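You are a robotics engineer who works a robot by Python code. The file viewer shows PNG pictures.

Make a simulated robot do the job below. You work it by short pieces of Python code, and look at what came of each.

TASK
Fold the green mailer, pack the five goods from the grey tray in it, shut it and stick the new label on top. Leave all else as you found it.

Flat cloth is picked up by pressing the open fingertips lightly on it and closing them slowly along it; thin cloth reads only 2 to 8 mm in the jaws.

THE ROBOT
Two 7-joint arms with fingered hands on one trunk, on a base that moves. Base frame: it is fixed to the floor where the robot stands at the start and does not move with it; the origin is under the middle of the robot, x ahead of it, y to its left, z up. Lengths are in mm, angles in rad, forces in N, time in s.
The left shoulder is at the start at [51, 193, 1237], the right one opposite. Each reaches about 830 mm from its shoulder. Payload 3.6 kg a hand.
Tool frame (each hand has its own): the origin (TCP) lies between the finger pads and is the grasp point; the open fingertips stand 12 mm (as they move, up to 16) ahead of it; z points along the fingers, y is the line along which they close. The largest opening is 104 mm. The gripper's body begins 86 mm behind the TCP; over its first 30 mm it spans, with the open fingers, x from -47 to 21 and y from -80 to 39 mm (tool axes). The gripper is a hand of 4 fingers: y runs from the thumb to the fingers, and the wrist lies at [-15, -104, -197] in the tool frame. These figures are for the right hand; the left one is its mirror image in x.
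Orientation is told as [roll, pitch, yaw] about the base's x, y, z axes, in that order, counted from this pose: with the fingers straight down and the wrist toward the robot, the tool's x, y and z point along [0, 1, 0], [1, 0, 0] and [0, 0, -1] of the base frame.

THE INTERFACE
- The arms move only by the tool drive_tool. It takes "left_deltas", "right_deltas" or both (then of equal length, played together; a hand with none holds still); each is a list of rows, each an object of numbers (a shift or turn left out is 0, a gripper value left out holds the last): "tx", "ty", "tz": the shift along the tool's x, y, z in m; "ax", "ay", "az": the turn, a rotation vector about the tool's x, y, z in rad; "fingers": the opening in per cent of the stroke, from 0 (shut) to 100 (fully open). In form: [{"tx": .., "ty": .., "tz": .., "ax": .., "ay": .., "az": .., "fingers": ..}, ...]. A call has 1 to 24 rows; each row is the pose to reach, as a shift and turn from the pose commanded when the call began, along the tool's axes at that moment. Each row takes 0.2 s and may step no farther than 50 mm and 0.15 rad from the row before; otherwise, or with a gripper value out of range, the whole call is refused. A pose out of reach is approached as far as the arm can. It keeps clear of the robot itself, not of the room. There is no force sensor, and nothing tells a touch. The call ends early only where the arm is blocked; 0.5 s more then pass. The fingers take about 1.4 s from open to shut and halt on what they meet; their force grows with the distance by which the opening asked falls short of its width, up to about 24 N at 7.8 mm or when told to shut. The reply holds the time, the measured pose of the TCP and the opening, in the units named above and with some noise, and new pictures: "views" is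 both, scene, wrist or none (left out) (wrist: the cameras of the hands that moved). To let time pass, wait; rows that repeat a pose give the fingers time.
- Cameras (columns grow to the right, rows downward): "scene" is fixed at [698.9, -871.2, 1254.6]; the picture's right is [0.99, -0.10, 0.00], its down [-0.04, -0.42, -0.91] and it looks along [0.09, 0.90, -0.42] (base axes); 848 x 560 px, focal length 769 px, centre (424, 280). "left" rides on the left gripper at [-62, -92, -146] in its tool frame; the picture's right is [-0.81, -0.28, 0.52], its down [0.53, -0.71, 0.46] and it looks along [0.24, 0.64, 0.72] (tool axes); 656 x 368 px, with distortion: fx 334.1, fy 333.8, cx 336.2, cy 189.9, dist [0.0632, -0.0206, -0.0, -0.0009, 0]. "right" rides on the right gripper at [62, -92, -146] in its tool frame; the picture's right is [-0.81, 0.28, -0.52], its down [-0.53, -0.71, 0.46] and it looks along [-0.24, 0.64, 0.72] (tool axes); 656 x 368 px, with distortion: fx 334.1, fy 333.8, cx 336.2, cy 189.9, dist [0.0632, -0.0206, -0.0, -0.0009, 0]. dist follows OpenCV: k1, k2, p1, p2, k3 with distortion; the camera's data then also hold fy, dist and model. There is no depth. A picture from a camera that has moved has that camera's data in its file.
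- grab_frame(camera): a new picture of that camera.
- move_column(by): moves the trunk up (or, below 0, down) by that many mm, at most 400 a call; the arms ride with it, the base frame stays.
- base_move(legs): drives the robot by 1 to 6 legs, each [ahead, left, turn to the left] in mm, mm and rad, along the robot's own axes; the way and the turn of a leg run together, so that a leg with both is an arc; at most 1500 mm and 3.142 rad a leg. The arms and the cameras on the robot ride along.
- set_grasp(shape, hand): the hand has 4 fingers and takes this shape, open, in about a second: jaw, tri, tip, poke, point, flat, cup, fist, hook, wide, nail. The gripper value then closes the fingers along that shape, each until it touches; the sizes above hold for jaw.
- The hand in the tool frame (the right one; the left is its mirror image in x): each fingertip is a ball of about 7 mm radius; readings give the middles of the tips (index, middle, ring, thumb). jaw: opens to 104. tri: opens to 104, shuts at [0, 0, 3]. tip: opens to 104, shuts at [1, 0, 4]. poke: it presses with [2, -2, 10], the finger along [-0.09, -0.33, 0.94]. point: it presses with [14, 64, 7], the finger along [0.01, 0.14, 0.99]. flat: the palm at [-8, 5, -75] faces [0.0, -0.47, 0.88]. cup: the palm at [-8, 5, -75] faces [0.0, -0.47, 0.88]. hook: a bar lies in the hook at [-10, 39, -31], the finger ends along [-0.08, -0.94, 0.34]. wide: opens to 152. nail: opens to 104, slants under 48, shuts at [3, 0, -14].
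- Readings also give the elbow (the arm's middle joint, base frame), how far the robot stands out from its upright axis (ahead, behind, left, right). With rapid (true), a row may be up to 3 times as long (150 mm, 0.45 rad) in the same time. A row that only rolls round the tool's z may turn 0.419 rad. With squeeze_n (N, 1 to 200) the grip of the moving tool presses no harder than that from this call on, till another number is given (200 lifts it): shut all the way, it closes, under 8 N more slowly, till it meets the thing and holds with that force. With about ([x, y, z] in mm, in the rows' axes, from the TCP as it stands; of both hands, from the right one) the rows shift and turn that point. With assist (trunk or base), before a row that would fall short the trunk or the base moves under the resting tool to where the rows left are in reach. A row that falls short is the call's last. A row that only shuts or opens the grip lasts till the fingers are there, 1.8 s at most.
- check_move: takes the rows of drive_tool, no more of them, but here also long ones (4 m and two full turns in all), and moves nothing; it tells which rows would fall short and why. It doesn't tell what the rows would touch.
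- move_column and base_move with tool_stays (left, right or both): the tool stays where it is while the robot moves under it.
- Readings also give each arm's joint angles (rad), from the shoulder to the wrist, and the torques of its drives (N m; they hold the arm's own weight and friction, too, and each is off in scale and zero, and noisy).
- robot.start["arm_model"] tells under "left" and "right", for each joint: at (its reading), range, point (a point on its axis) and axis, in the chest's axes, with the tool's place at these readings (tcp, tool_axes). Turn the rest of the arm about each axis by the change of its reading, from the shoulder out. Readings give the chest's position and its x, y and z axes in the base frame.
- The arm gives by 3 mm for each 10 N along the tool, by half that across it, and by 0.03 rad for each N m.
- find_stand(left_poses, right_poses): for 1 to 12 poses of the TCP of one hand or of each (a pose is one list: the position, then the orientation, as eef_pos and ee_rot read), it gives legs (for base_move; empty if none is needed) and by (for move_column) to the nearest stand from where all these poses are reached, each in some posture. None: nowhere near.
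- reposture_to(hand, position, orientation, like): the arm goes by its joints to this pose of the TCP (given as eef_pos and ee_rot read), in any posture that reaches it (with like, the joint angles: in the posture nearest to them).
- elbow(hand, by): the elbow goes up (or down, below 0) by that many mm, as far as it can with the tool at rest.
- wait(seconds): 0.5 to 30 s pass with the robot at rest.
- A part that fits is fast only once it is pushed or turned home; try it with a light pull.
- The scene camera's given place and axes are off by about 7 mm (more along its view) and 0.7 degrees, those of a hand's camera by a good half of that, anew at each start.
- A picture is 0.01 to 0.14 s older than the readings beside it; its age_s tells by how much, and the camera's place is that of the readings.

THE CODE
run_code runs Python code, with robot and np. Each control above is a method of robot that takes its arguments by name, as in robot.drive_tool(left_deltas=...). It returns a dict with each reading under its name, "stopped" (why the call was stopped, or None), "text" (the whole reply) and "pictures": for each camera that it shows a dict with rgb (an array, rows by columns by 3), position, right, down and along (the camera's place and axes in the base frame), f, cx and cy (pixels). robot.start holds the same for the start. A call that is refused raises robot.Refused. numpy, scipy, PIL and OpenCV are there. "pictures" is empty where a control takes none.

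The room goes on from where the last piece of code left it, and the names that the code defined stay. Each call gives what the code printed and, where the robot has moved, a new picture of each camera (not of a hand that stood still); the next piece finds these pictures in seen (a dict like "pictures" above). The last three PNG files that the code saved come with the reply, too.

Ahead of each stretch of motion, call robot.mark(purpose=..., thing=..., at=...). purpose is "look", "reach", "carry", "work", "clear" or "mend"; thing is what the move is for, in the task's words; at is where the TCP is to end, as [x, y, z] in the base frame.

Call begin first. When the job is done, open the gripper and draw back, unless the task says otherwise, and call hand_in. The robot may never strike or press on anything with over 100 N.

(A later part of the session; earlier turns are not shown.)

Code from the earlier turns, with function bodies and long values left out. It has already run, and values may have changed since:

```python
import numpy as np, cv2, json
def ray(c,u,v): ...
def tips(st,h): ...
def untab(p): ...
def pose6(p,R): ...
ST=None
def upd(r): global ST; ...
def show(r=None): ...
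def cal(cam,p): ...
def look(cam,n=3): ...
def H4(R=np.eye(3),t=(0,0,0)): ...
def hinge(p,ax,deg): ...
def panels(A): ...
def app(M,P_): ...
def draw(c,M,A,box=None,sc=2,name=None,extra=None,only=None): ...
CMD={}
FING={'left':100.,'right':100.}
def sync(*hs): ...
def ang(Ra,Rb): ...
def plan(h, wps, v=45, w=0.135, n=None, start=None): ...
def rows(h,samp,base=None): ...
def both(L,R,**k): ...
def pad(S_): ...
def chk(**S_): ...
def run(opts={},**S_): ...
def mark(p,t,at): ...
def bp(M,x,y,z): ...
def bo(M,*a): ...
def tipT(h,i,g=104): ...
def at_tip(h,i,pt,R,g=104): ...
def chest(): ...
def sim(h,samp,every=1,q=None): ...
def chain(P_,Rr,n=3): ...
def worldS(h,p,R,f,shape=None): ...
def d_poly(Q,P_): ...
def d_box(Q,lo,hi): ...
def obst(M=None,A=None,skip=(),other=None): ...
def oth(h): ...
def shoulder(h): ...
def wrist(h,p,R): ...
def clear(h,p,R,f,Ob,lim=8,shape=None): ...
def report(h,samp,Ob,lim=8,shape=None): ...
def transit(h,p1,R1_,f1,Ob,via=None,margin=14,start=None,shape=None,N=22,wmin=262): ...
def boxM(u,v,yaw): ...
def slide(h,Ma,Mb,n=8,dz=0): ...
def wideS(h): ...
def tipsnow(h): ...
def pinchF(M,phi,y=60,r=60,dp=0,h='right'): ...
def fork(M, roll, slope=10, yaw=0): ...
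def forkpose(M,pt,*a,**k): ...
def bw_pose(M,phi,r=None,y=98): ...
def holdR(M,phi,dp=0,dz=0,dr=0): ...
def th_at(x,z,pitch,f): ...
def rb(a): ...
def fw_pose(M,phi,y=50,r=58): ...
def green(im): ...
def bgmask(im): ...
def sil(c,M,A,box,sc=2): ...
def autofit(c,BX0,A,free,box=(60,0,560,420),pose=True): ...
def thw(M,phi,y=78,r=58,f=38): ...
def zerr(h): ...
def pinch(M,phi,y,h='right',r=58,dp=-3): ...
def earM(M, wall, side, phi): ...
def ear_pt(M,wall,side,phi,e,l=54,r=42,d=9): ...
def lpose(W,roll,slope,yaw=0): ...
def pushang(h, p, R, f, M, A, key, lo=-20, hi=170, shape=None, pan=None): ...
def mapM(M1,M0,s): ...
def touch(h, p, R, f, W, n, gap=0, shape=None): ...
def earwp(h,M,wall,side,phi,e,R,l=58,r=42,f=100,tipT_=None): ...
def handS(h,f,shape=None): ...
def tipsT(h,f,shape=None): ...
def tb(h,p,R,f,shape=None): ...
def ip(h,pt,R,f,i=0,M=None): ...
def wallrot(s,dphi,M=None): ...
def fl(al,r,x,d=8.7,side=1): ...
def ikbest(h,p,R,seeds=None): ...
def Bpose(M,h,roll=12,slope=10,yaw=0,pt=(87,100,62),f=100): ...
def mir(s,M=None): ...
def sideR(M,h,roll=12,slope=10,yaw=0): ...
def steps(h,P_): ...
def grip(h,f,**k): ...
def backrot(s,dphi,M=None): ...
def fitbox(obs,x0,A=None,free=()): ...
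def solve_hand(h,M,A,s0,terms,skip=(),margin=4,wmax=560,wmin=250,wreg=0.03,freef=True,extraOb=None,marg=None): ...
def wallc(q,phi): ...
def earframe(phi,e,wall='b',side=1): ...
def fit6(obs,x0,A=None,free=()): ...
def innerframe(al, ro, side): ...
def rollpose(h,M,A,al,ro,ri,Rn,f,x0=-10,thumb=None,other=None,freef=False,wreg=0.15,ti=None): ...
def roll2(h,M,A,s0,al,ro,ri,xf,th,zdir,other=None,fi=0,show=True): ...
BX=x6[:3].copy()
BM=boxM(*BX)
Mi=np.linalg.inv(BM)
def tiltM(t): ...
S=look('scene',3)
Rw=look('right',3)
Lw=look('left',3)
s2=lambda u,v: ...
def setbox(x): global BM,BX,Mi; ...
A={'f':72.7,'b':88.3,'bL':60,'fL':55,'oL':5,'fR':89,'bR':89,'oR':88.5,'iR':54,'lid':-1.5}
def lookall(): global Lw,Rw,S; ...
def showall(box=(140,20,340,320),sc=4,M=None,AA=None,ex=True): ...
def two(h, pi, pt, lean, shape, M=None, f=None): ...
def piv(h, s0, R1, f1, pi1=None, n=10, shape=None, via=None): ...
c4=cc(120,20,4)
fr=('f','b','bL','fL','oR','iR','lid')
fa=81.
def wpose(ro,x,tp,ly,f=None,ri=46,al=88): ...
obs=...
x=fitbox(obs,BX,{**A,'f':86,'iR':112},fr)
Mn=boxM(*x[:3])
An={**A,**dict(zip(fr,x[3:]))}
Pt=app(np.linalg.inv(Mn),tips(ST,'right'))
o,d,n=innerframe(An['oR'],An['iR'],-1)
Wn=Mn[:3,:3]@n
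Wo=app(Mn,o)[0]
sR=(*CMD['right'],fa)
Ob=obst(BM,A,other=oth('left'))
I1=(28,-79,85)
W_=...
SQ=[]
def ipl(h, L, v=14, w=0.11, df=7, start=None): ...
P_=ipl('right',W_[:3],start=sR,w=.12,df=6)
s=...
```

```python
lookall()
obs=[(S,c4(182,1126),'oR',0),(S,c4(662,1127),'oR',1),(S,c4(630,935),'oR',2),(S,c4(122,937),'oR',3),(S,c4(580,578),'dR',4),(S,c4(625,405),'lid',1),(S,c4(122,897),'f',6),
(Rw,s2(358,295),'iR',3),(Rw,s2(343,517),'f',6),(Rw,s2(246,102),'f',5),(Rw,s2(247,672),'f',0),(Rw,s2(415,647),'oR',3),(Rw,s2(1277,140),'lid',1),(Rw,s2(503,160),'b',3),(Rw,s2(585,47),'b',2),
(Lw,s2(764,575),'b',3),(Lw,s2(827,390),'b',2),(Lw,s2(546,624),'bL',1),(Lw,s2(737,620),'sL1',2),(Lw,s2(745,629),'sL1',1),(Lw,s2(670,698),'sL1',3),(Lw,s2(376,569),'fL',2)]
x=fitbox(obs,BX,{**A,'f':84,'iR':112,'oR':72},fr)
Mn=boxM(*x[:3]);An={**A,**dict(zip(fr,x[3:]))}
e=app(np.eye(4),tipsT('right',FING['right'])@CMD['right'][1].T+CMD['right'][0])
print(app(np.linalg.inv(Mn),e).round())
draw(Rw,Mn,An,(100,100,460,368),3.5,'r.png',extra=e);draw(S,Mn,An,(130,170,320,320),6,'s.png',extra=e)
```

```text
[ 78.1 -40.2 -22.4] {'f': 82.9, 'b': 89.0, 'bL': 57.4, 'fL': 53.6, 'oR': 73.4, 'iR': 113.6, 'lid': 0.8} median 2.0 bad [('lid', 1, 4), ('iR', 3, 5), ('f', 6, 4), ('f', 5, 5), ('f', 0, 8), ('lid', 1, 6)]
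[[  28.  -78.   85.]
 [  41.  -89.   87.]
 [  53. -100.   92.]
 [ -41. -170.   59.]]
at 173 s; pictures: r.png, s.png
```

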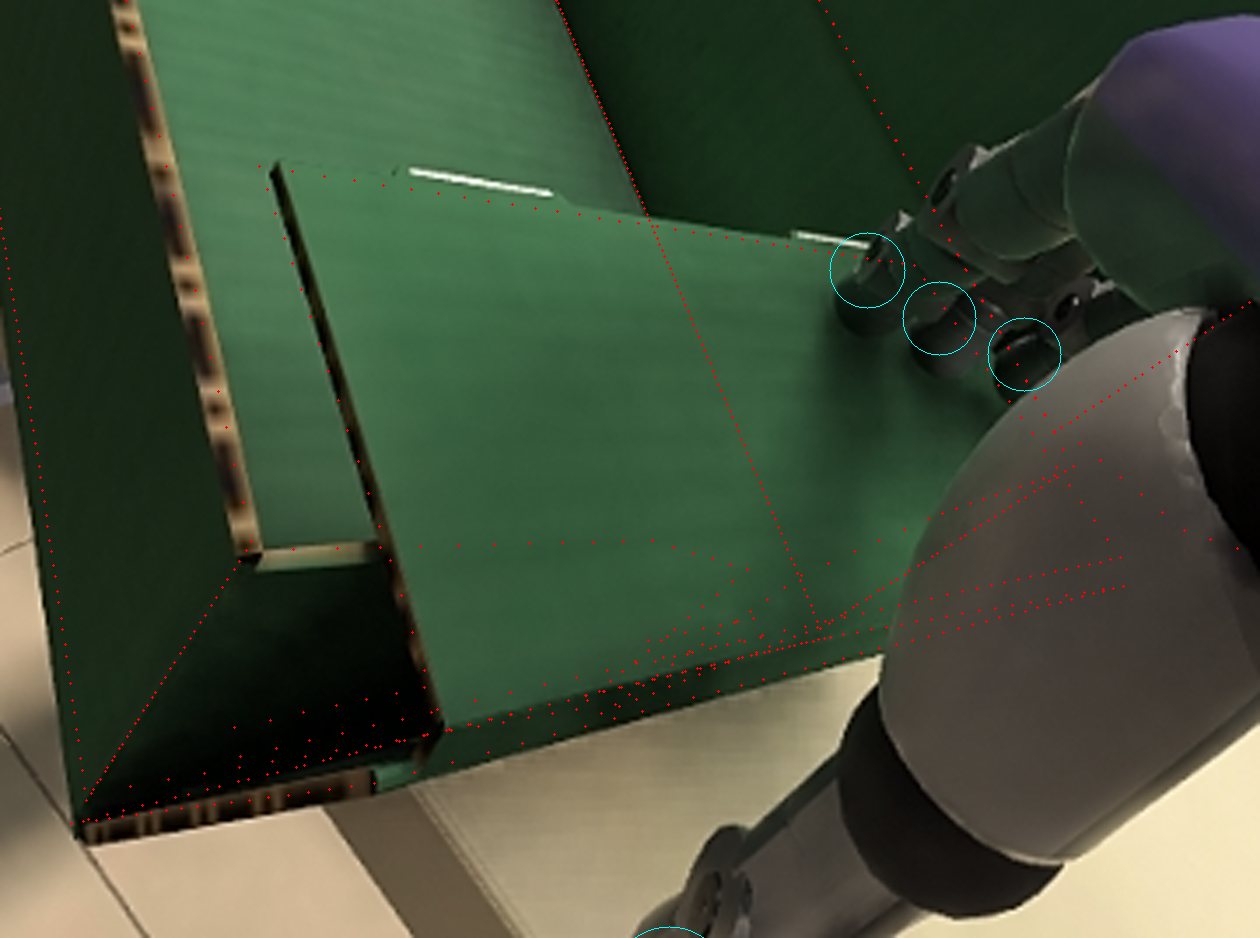

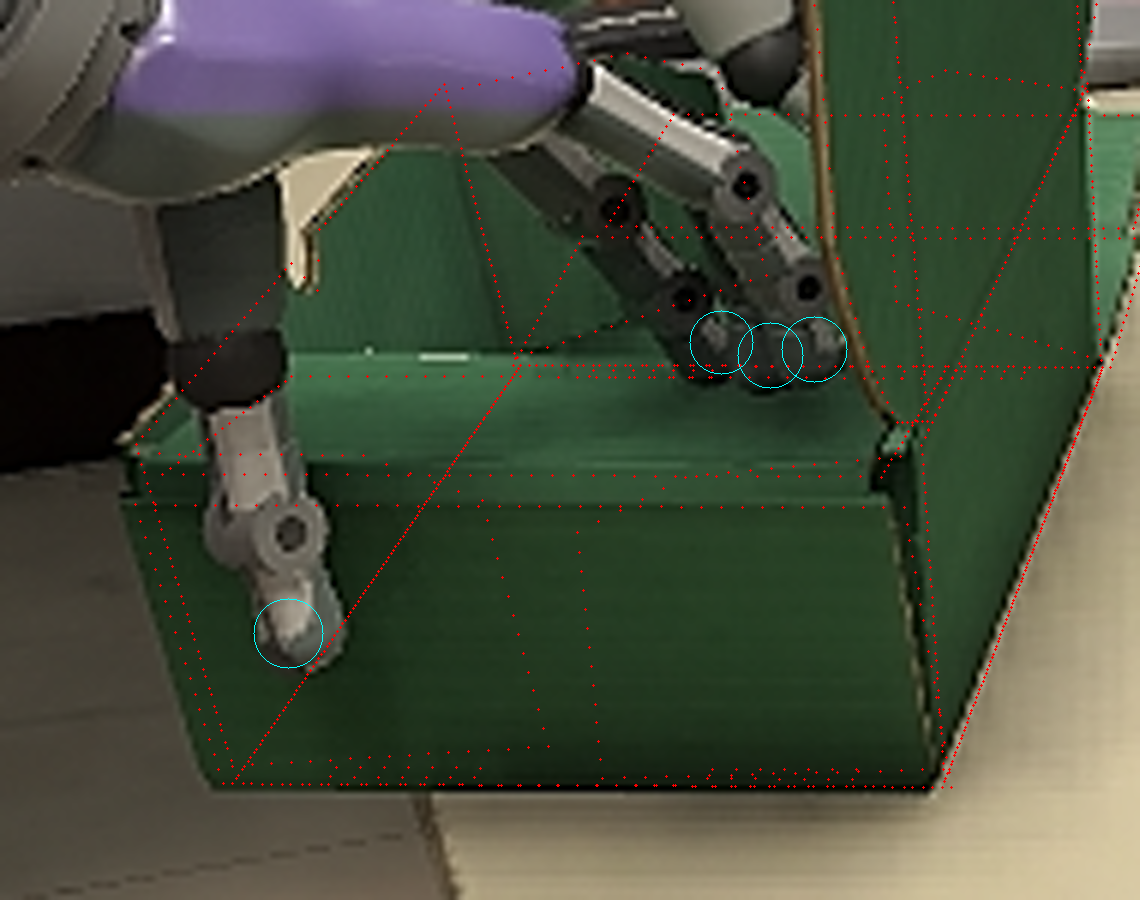

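```python
setbox([78.3,-40.2,-22.4]);A.update(f=83,b=89,iR=112,oR=73,fL=53,lid=0,fR=87,bR=87)
sR=(*CMD['right'],FING['right'])
w4=two('right',(26,-78,85),(-8,-152,48),(0.3,0.2,-1),'wide')
s=w4;SQ=[]
for al,ro,ri,th,zd in [(87,104,49,(6,41,0),.36),(88,125,48,(12,38,0),.38)]:
    s=roll2('right',BM,A,(s[0],s[1],s[2]-2),al,ro,ri,25,th,zd,other=oth('left'));SQ.append(s)
P_=ipl('right',[w4]+SQ,start=sR,w=.1,df=4,v=8)
for s in P_: print(tb('right',*s),'%.0f'%s[2],clear('right',*s,obst(BM,A,skip=('oR','iR','fR','bR'),other=oth('left')),16))
mark('work','green mailer: right side wall rolled in',P_[-1][0])
ok=run(right=P_)
print(app(Mi,tips(ST,'right')).round(1),ST['right_fingertips'])
lookall();showall(box=(120,120,340,320),M=BM,AA={**A,'oR':88,'iR':125})
```

```text
(87, 104) c0.0 f40 [[25, -69, 81], [40, -77, 83], [54, -86, 89], [6, -131, 40]] W280 oR:th_9 0, iR:f0_9 0 z [ 0.36  0.45 -0.82] da 0.18
(88, 125) c0.0 f32 [[25, -72, 62], [40, -79, 66], [53, -86, 74], [12, -130, 38]] W272 oR:th_9 0, iR:f1_9 0 z [ 0.38  0.31 -0.87] da 0.18
[[27, -78, 85], [41, -89, 87], [53, -100, 92], [-34, -167, 56]] 63 W221 
[[27, -78, 85], [41, -88, 87], [53, -99, 93], [-27, -164, 53]] 60 W225 
[[27, -78, 85], [41, -88, 87], [53, -98, 93], [-20, -160, 51]] 56 W230 
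[[26, -78, 85], [41, -87, 87], [53, -97, 93], [-14, -156, 49]] 52 W237 
[[26, -78, 85], [40, -87, 87], [53, -96, 93], [-8, -152, 48]] 49 W245 
[[26, -75, 84], [40, -83, 86], [53, -93, 92], [-3, -145, 45]] 46 W256 lid:f2_9 16
[[25, -72, 82], [40, -80, 85], [53, -89, 91], [2, -138, 43]] 43 W267 lid:f2_9 16
[[25, -69, 81], [40, -77, 83], [54, -86, 89], [6, -131, 40]] 40 W280 lid:f2_9 16
[[25, -70, 75], [40, -78, 78], [53, -86, 84], [8, -131, 40]] 38 W277 lid:f2_9 16
[[25, -71, 69], [40, -78, 72], [53, -86, 79], [10, -131, 39]] 35 W274 b:f2_9 16, lid:f2_9 16
[[25, -72, 62], [40, -79, 66], [53, -86, 74], [12, -130, 38]] 32 W272 b:f2_9 16
right err [-0.2 -3.3 -1.3] ang 0.005 gap 77.6 q [ 0.57  0.63 -0.34  2.24  0.62 -0.85 -0.23] elb [-314. -412.   95.]
[[  28.7  -67.    64.8]
 [  43.5  -73.9   68.7]
 [  56.   -83.7   76.3]
 [  10.2 -141.3   29.9]] [[6.0, 41.1, 4.0], [-10.7, 40.9, 4.2], [-27.6, 39.1, -0.6], [1.0, -42.9, 4.6]]
at 177 s; pictures: scene, right, s.png, r.png, l.png
```

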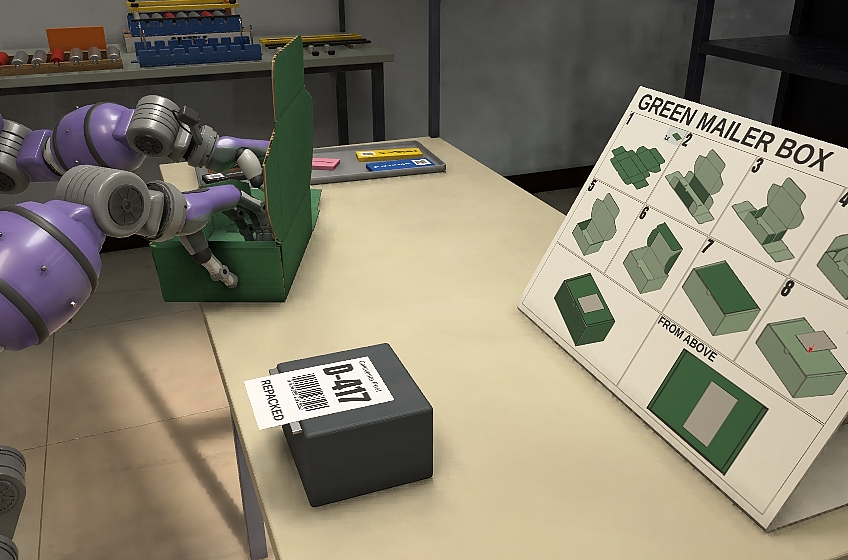

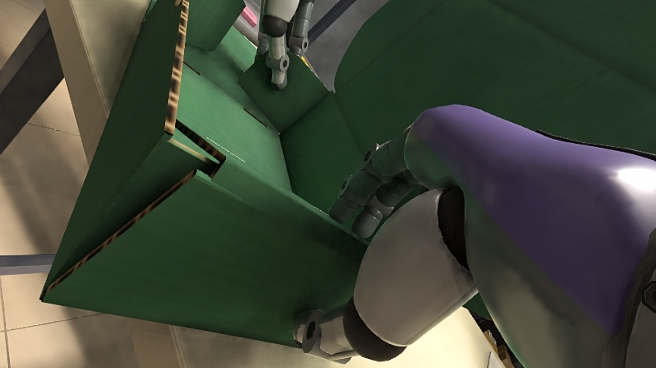

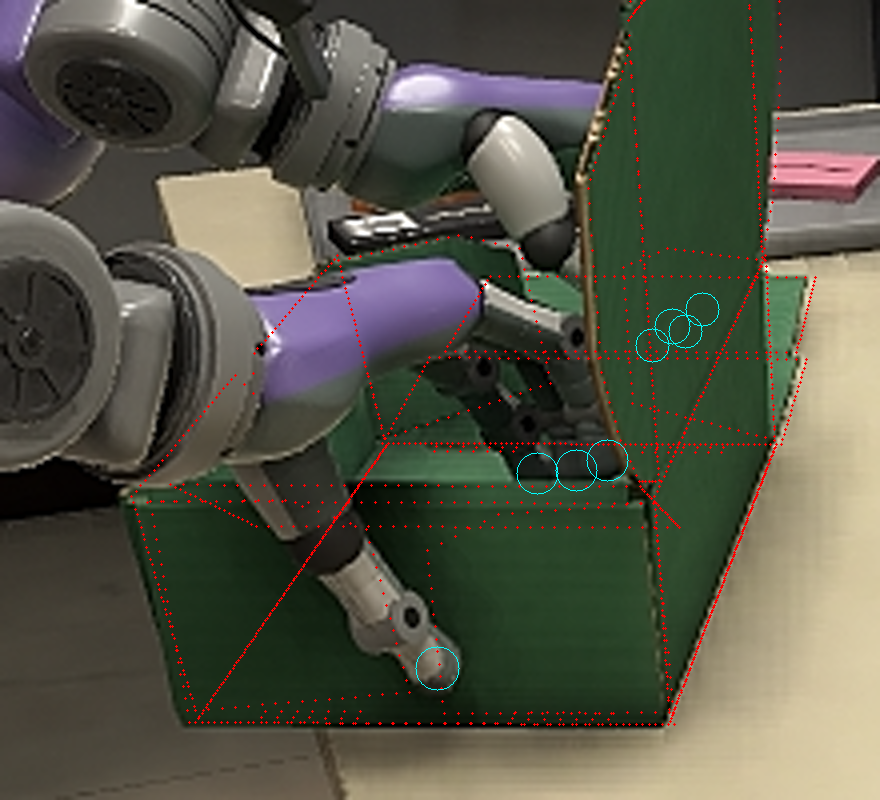

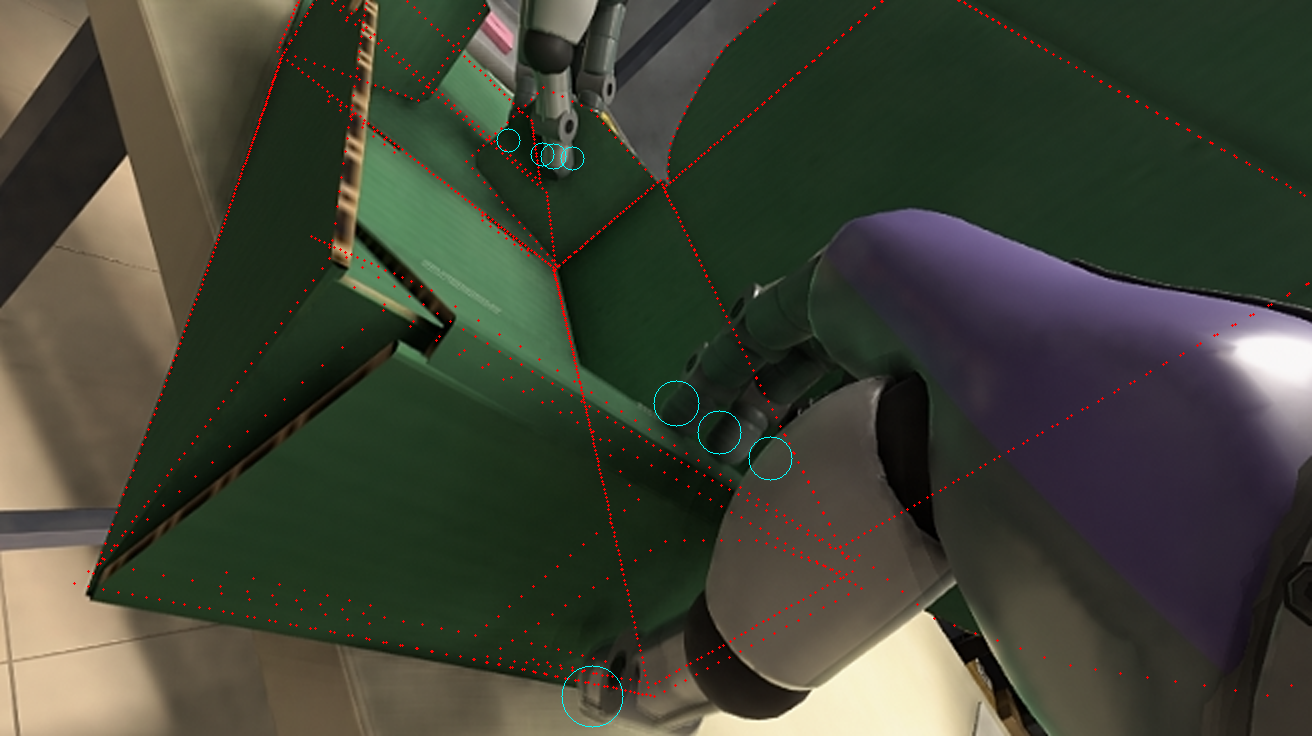

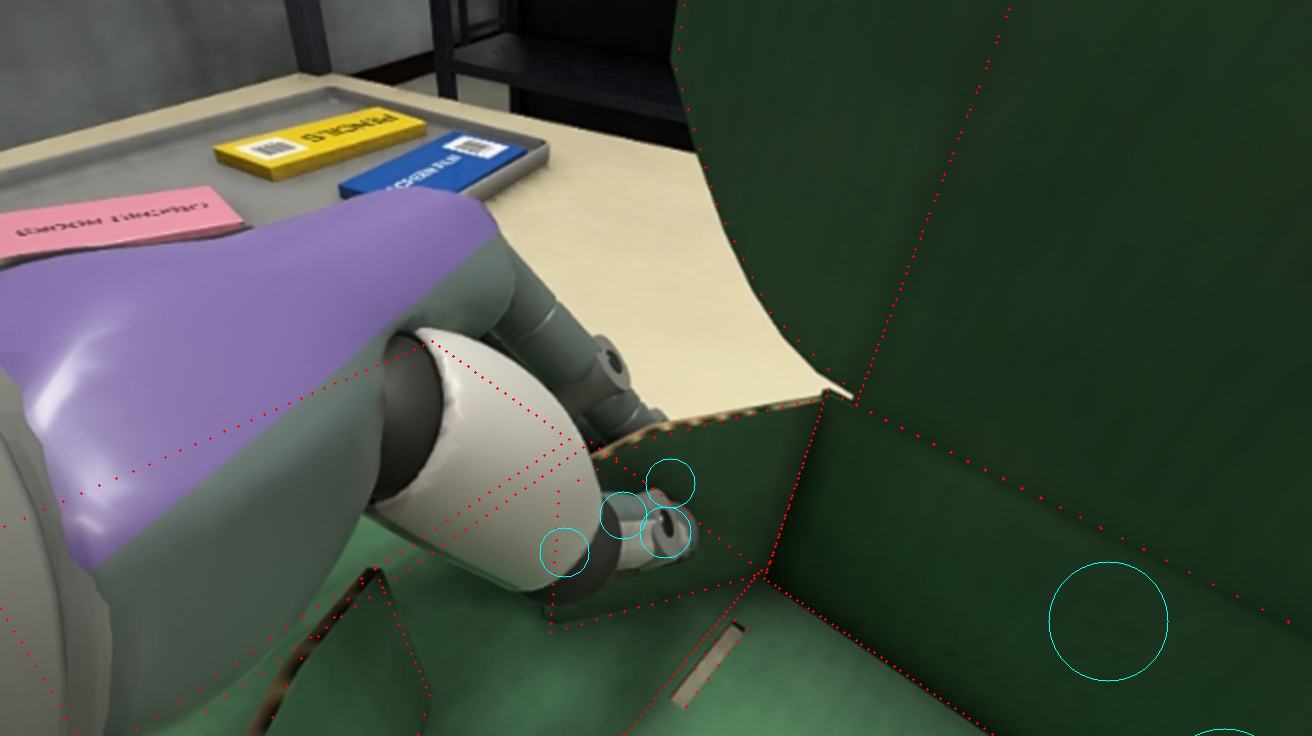

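```python
lookall()
e=tipsT('right',FING['right'])@CMD['right'][1].T+CMD['right'][0]
draw(Rw,None,None,(20,80,460,368),3,'r.png',extra=e);draw(S,None,None,(130,170,320,320),6,'s.png',extra=e)
```

```text
at 177 s; pictures: r.png, s.png
```

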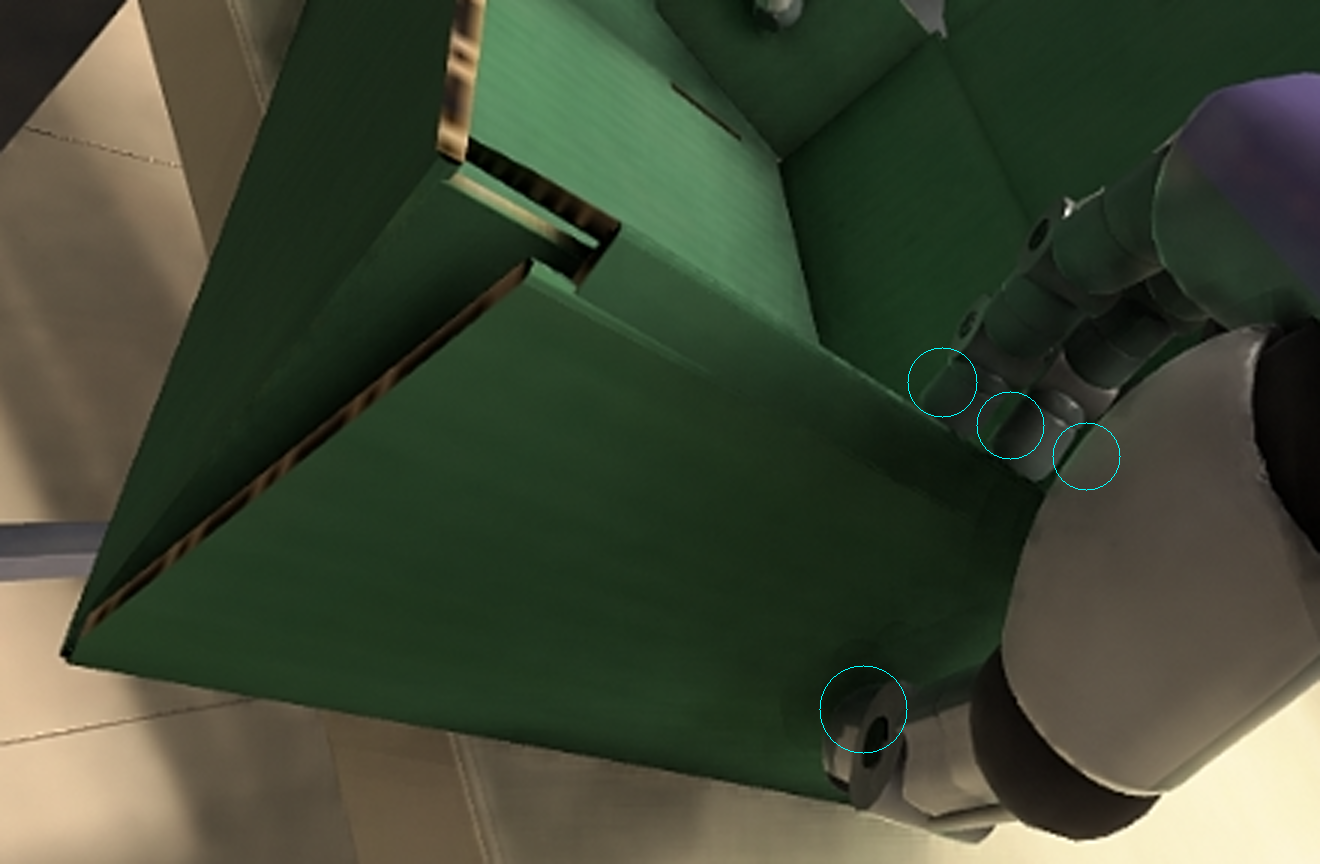

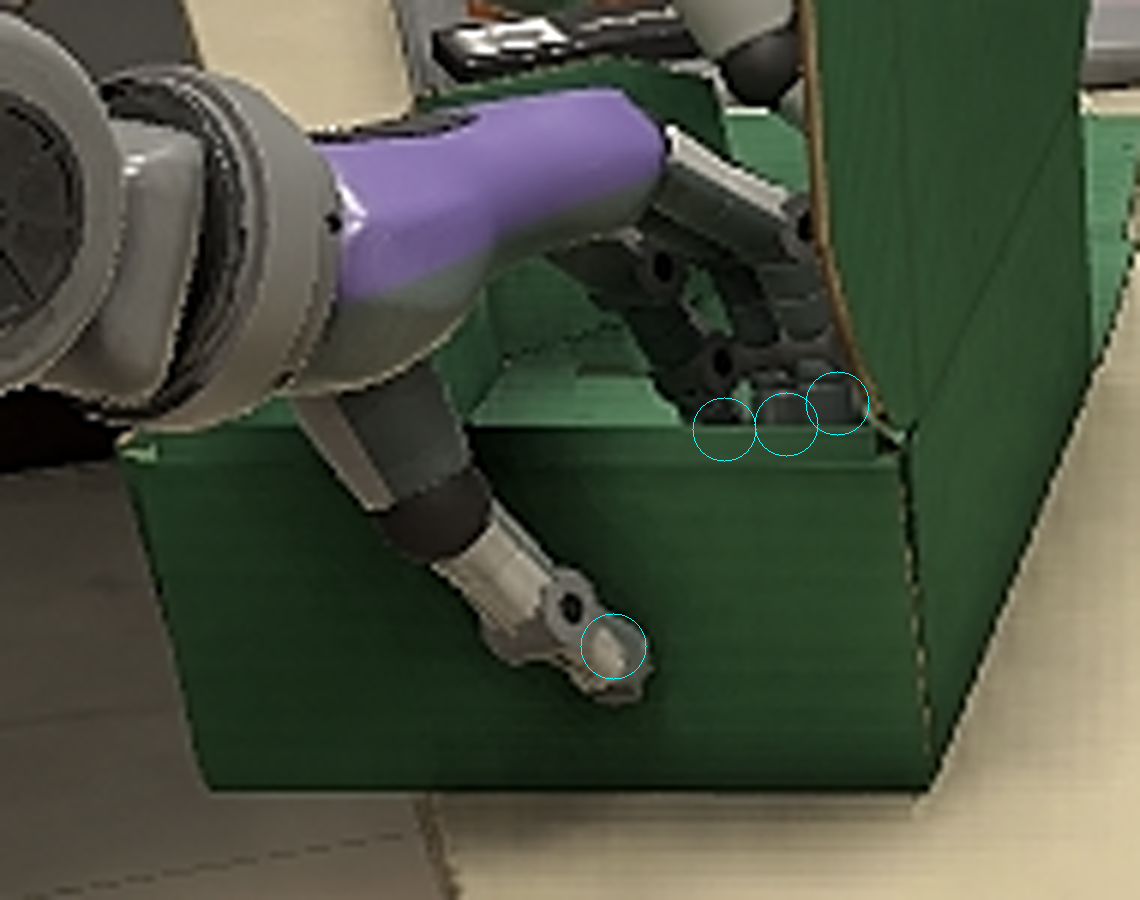

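```python
A.update(oR=88,iR=128,f=84)
s=(*CMD['right'],FING['right']);SQ=[]
for al,ro,ri,th,zd in [(89,146,47,(17,36,0),.37),(89,161,46,(22,36,0),.36),(89,174,44,(26,38,0),.34)]:
    s=roll2('right',BM,A,(s[0],s[1],s[2]-2),al,ro,ri,24,th,zd,other=oth('left'));SQ.append(s)
P_=plan('right',SQ,n=5);print(steps('right',P_),[round(a[2]) for a in P_])
tq0=np.array(ST['right_joint torques'])
mark('work','green mailer: right inner wall pressed against the ears',P_[-1][0])
ok=run(right=P_+[P_[-1]])
print(app(Mi,tips(ST,'right')).round(1),ST['right_fingertips'],np.array(ST['right_joint torques'])-tq0);print(ST['text'][:200])
lookall();showall(box=(120,120,340,320))
```

```text
(89, 146) c0.1 f23 [[24, -80, 47], [39, -85, 52], [52, -90, 61], [17, -130, 36]] W275 oR:th_9 0, iR:f1_9 0 z [ 0.37  0.18 -0.91] da 0.17
(89, 161) c0.1 f16 [[23, -90, 39], [39, -93, 45], [53, -96, 54], [22, -130, 36]] W284 oR:th_9 0, iR:f1_9 0 z [ 0.36  0.1  -0.93] da 0.14
(89, 174) c0.1 f9 [[23, -100, 36], [39, -102, 42], [53, -102, 51], [26, -130, 38]] W298 oR:th_9 0, iR:f1_9 0 z [ 0.34  0.   -0.94] da 0.15
(np.float64(4.8), np.float64(0.092)) [28, 23, 18, 13, 9]
right err [ 0.9 -3.2 -0.9] ang 0.007 gap 26.9 q [ 0.9   0.68 -0.54  2.15  0.74 -1.25 -0.37] elb [-234. -418.  126.]
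[[  25.8 -100.4   36.2]
 [  41.  -101.1   42. ]
 [  56.2  -97.5   51.1]
 [  26.8 -132.8   39. ]] [[5.5, 16.5, 2.8], [-10.8, 17.3, 2.6], [-27.8, 22.5, -0.6], [0.5, -15.6, 0.5]] [ 2.7   1.25  1.61 -0.93  0.   -0.48 -0.05]
time: 179.1
left_eef_pos: [607.8, 277.8, 846.3]
left_ee_rot: [-0.74, -0.147, 0.839]
left_finger_gap: 0.0
left_shape: wide
left_fingertips: [[-5.8, 3.2, 3.8], [11.1, 4.3, 4.1], [29.1, 0.8, -0.8], [0.1,
at 180 s; pictures: scene, right, s.png, r.png, l.png
```

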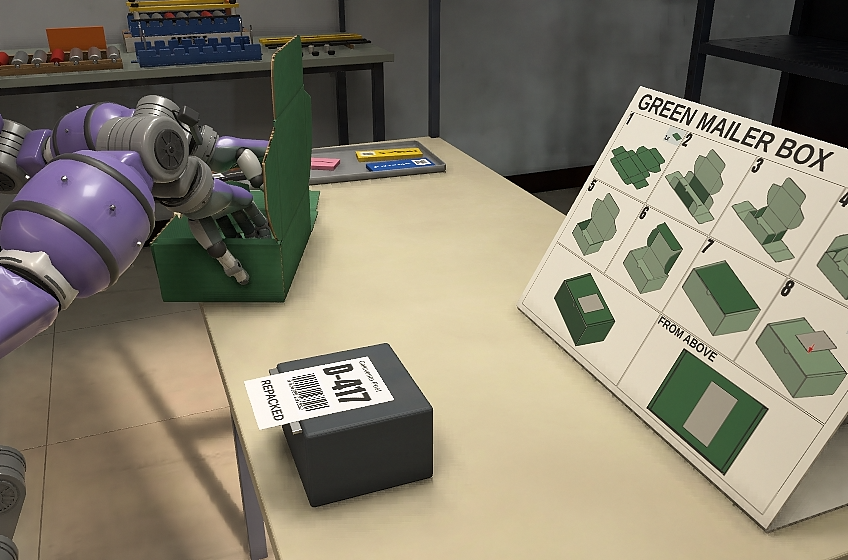

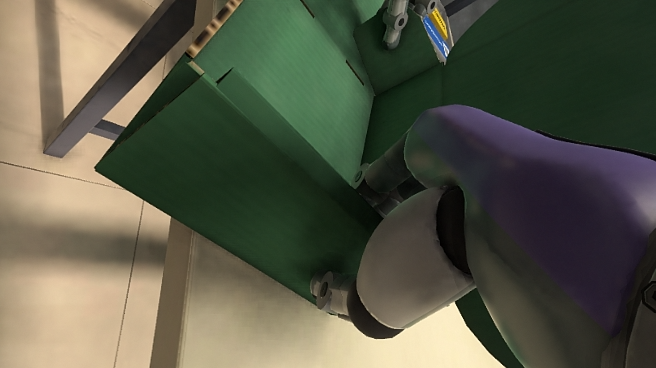

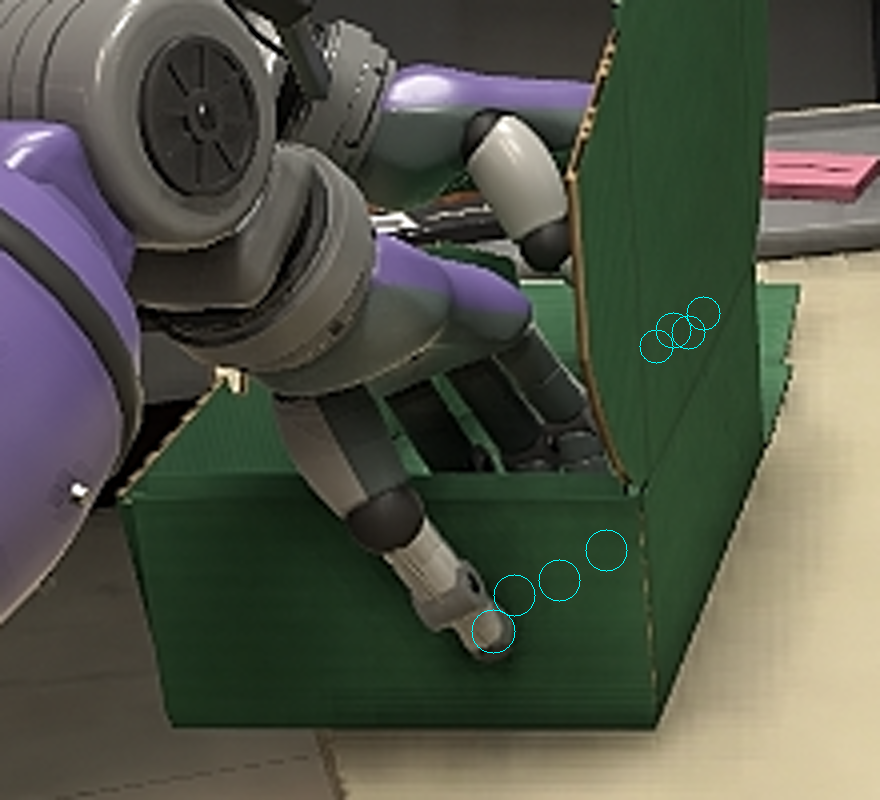

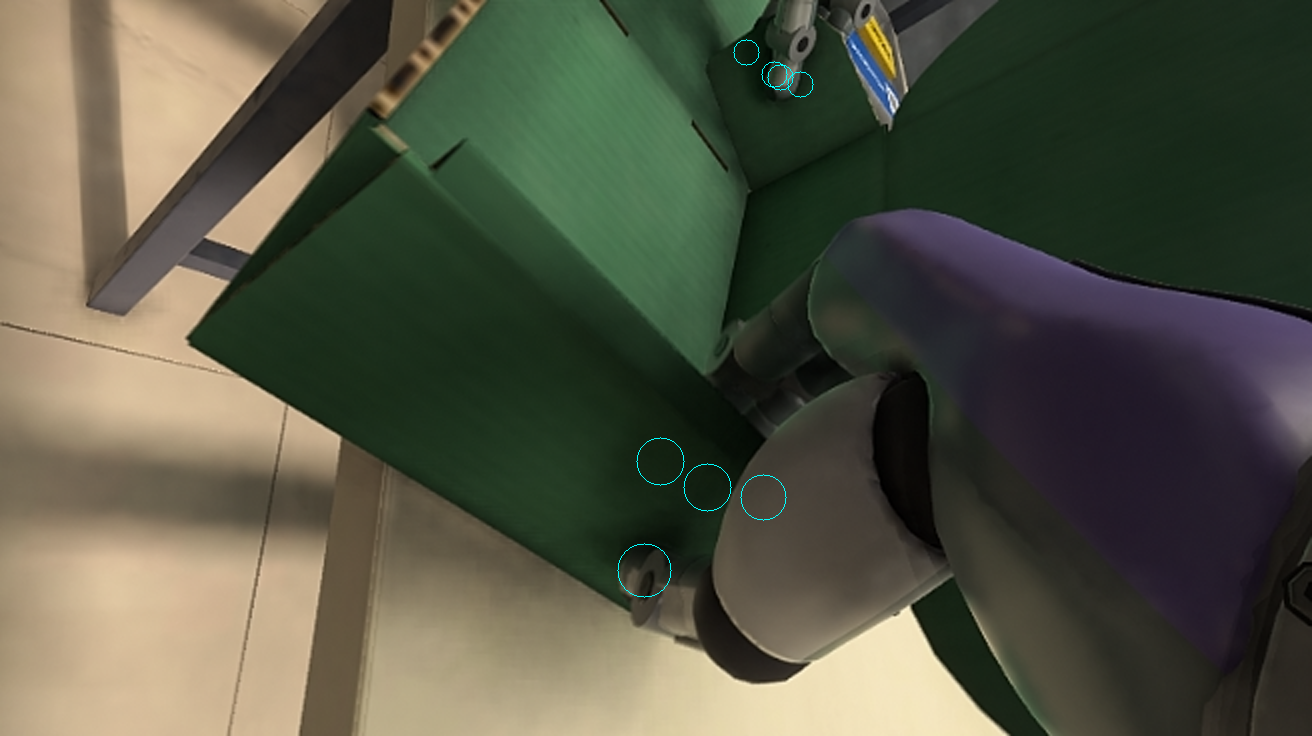

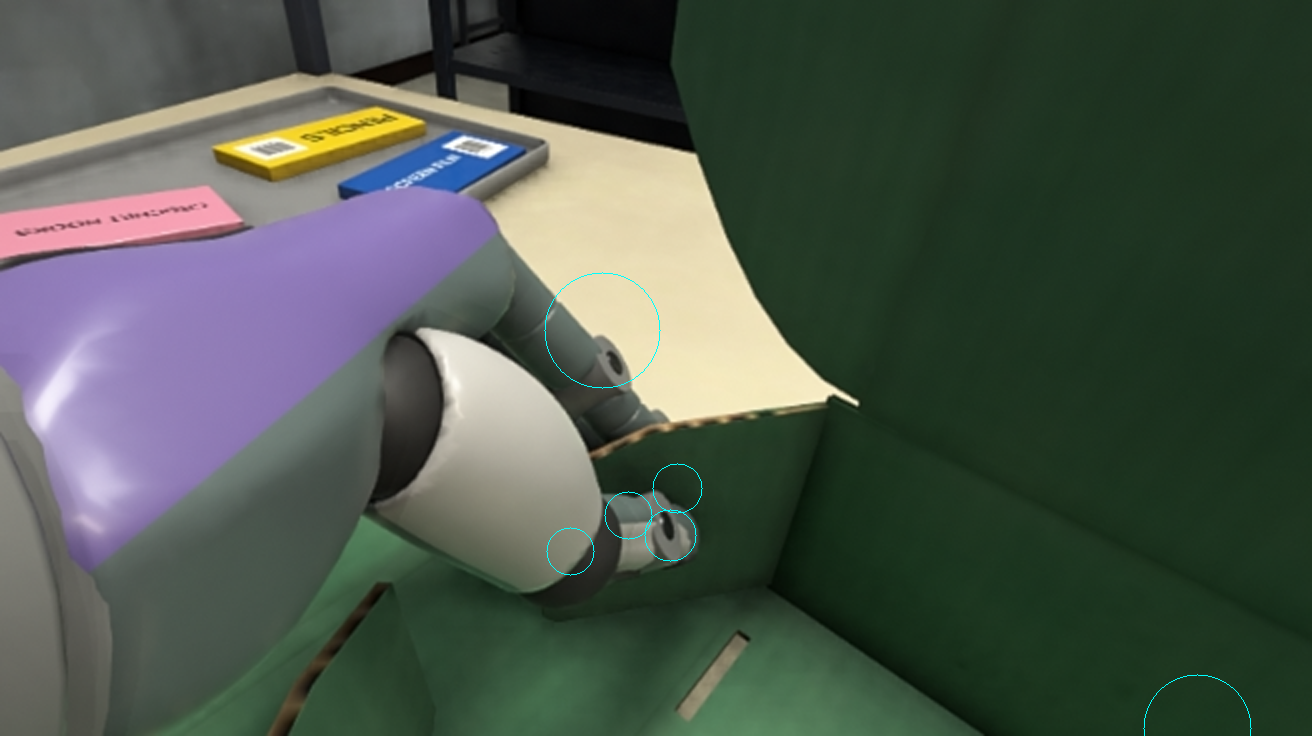

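```python
r=grip('right',0)
print(r['text'][:120]);print(app(Mi,tips(ST,'right')).round(1),ST['right_fingertips'])
lookall()
draw(Rw,None,None,(80,20,460,368),3,'r.png');draw(S,None,None,(130,170,320,320),6,'s.png');draw(Lw,None,None,None,2,'l.png')
```

```text
right gap 10.2 
time: 181.6
left_eef_pos: [606.8, 278.7, 846.3]
left_ee_rot: [-0.739, -0.148, 0.841]
left_finger_gap: 0.0
left_shape: wi
[[  26.7 -106.9   35.4]
 [  40.9 -107.5   40.9]
 [  55.1 -106.7   50.6]
 [  27.9 -128.4   38.6]] [[4.0, 9.9, 3.5], [-11.2, 10.7, 3.3], [-27.8, 13.1, -0.9], [-0.2, -11.3, 0.9]]
at 182 s; pictures: scene, right, r.png, s.png, l.png
```

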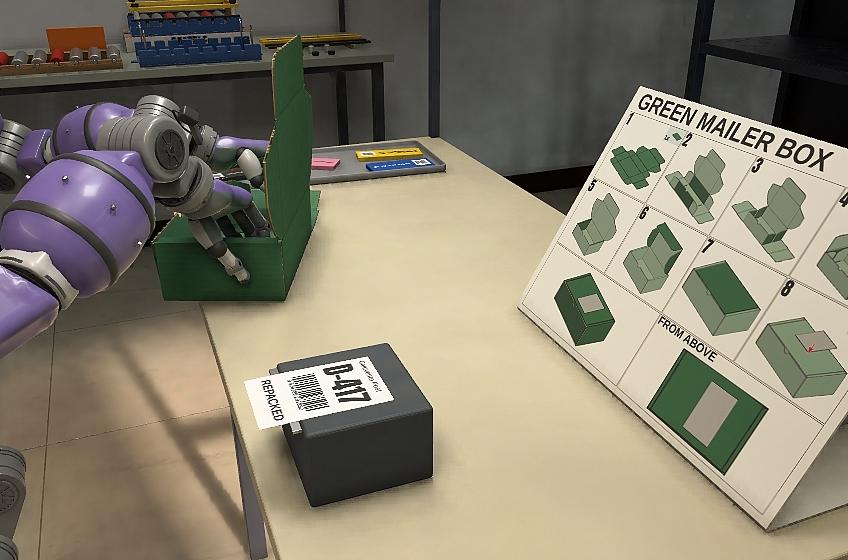

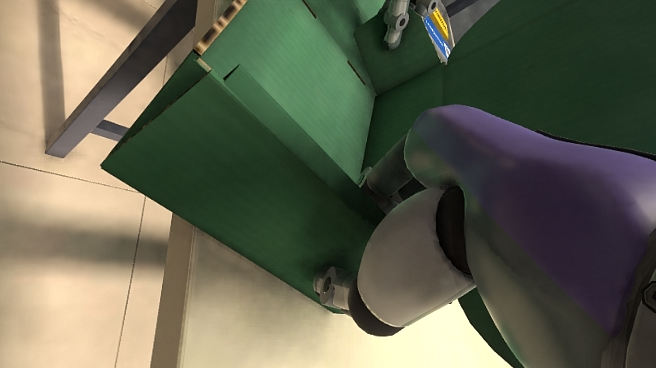

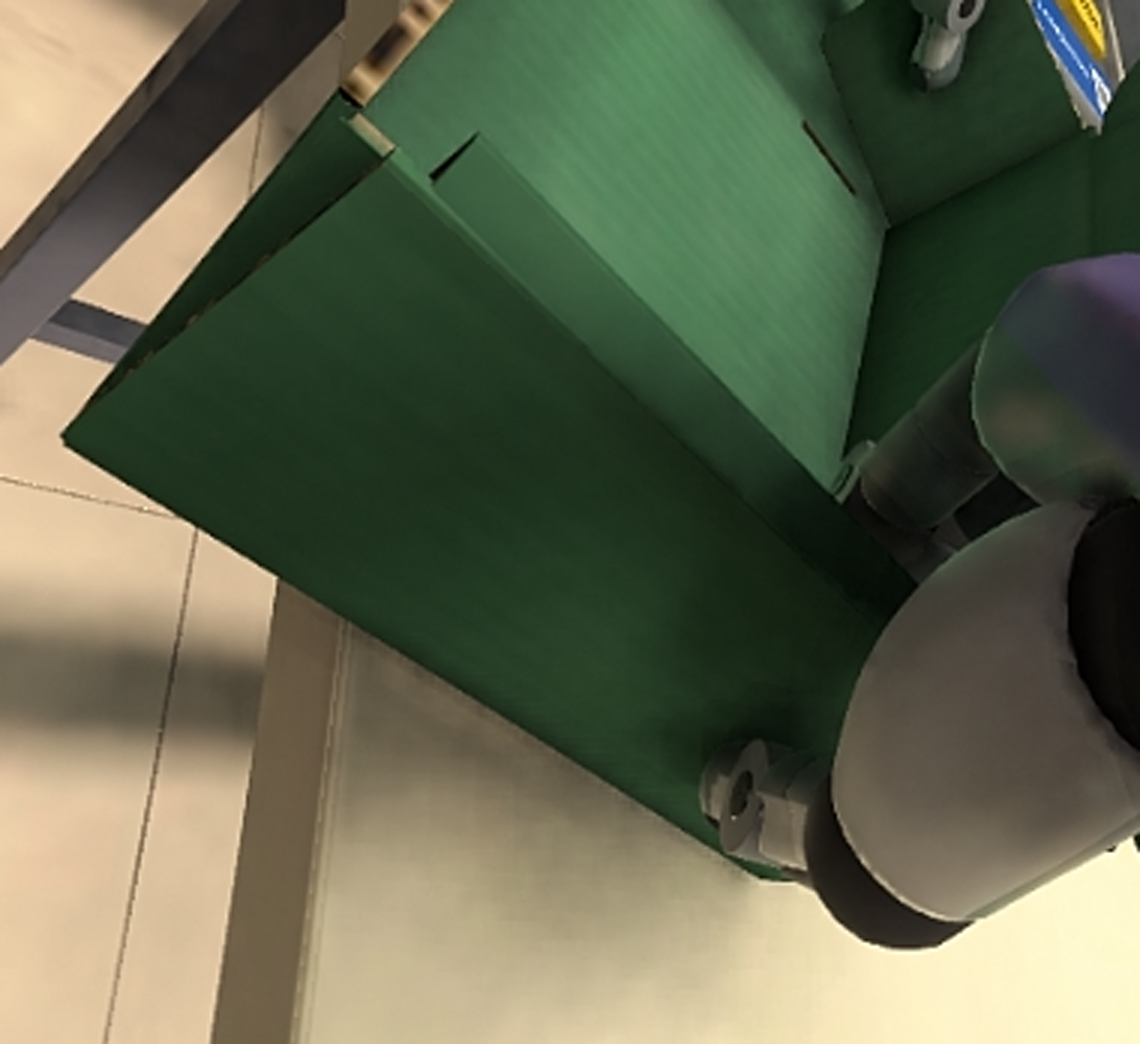

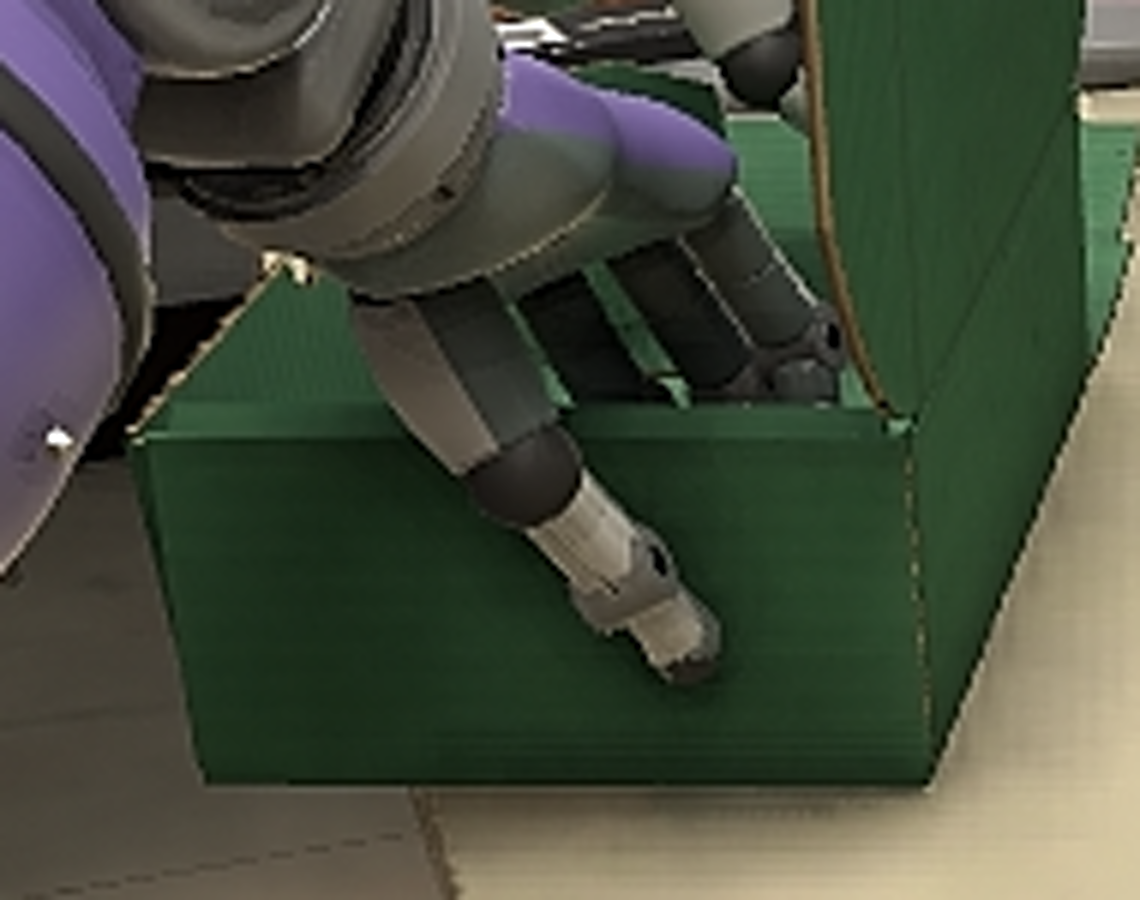

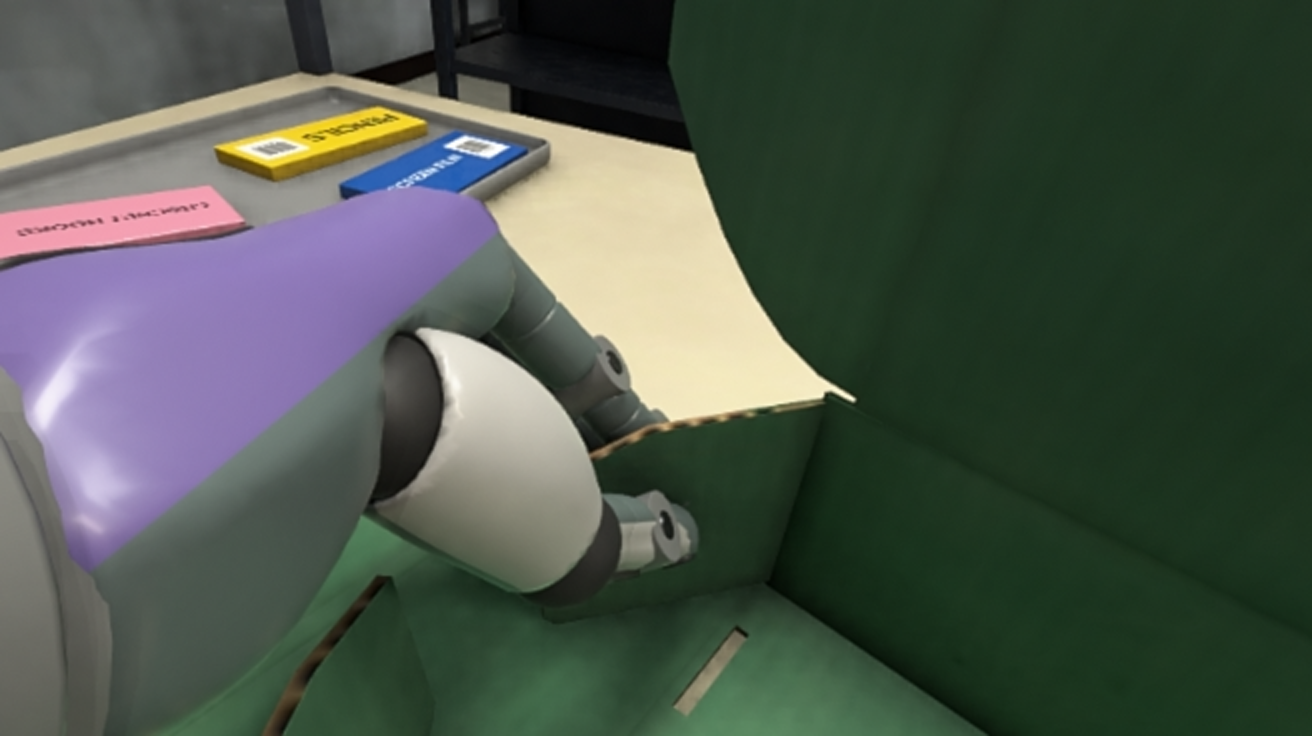

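```python
print([k for k in ST if k not in ('text',)], ST['text'][-200:])
S0,R0c=S,Rw
p,R=CMD['right'];tq0=np.array(ST['right_joint torques'])
P_=[(p-[0,0,d],R,0) for d in (3,6,9,11)]
mark('work','green mailer: right inner wall pressed down into its slots',P_[-1][0])
ok=run(right=P_)
print(app(Mi,tips(ST,'right')).round(1),ST['right_fingertips'],np.array(ST['right_joint torques'])-tq0);print(ST['text'][:80],[k for k in ST])
lookall()
draw(Rw,None,None,(80,20,460,368),3,'r.png');draw(S,None,None,(130,170,320,320),6,'s.png')
```

```text
['stopped', 'time', 'left_eef_pos', 'left_ee_rot', 'left_finger_gap', 'left_shape', 'left_fingertips', 'left_joint angles', 'left_joint torques', 'left_elbow', 'right_eef_pos', 'right_ee_rot', 'right_finger_gap', 'right_shape', 'right_fingertips', 'right_joint angles', 'right_joint torques', 'right_elbow', "right joints allow a turn about the tool's z of", 'trunk travel left (down, up)', 'robot x, y, heading', 'stands out', 'chest position', 'chest axes', 'pictures']  heading: [64.5, 1.0, 0.274]
stands out: [621.0, 263.0, 415.0, 451.0]
chest position: [119.9, 17.0, 1160.8]
chest axes: [[0.8388, 0.2351, -0.4911], [-0.2698, 0.9629, 0.0001], [0.4729, 0.1324, 0.8711]]
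right err [ 0.4 -1.   6.9] ang 0.014 gap 10.2 q [ 0.89  0.68 -0.55  2.14  0.73 -1.23 -0.38] elb [-237. -419.  125.]
[[  25.4 -105.8   33.2]
 [  39.7 -106.    38.2]
 [  54.6 -105.    47.4]
 [  27.9 -126.    36.1]] [[3.9, 9.4, 3.0], [-11.2, 10.7, 3.3], [-28.2, 13.3, 0.0], [-1.4, -10.3, 1.0]] [-5.05 -0.6  -5.36 -4.62  0.76 -1.24  0.03]
time: 182.6
left_eef_pos: [606.4, 278.2, 846.5]
left_ee_rot: [-0.739, -0.148, 0. ['stopped', 'text', 'time', 'left_eef_pos', 'left_ee_rot', 'left_finger_gap', 'left_shape', 'left_fingertips', 'left_joint angles', 'left_joint torques', 'left_elbow', 'right_eef_pos', 'right_ee_rot', 'right_finger_gap', 'right_shape', 'right_fingertips', 'right_joint angles', 'right_joint torques', 'right_elbow', "right joints allow a turn about the tool's z of", 'trunk travel left (down, up)', 'robot x, y, heading', 'stands out', 'chest position', 'chest axes', 'pictures']
at 183 s; pictures: scene, right, r.png, s.png
```

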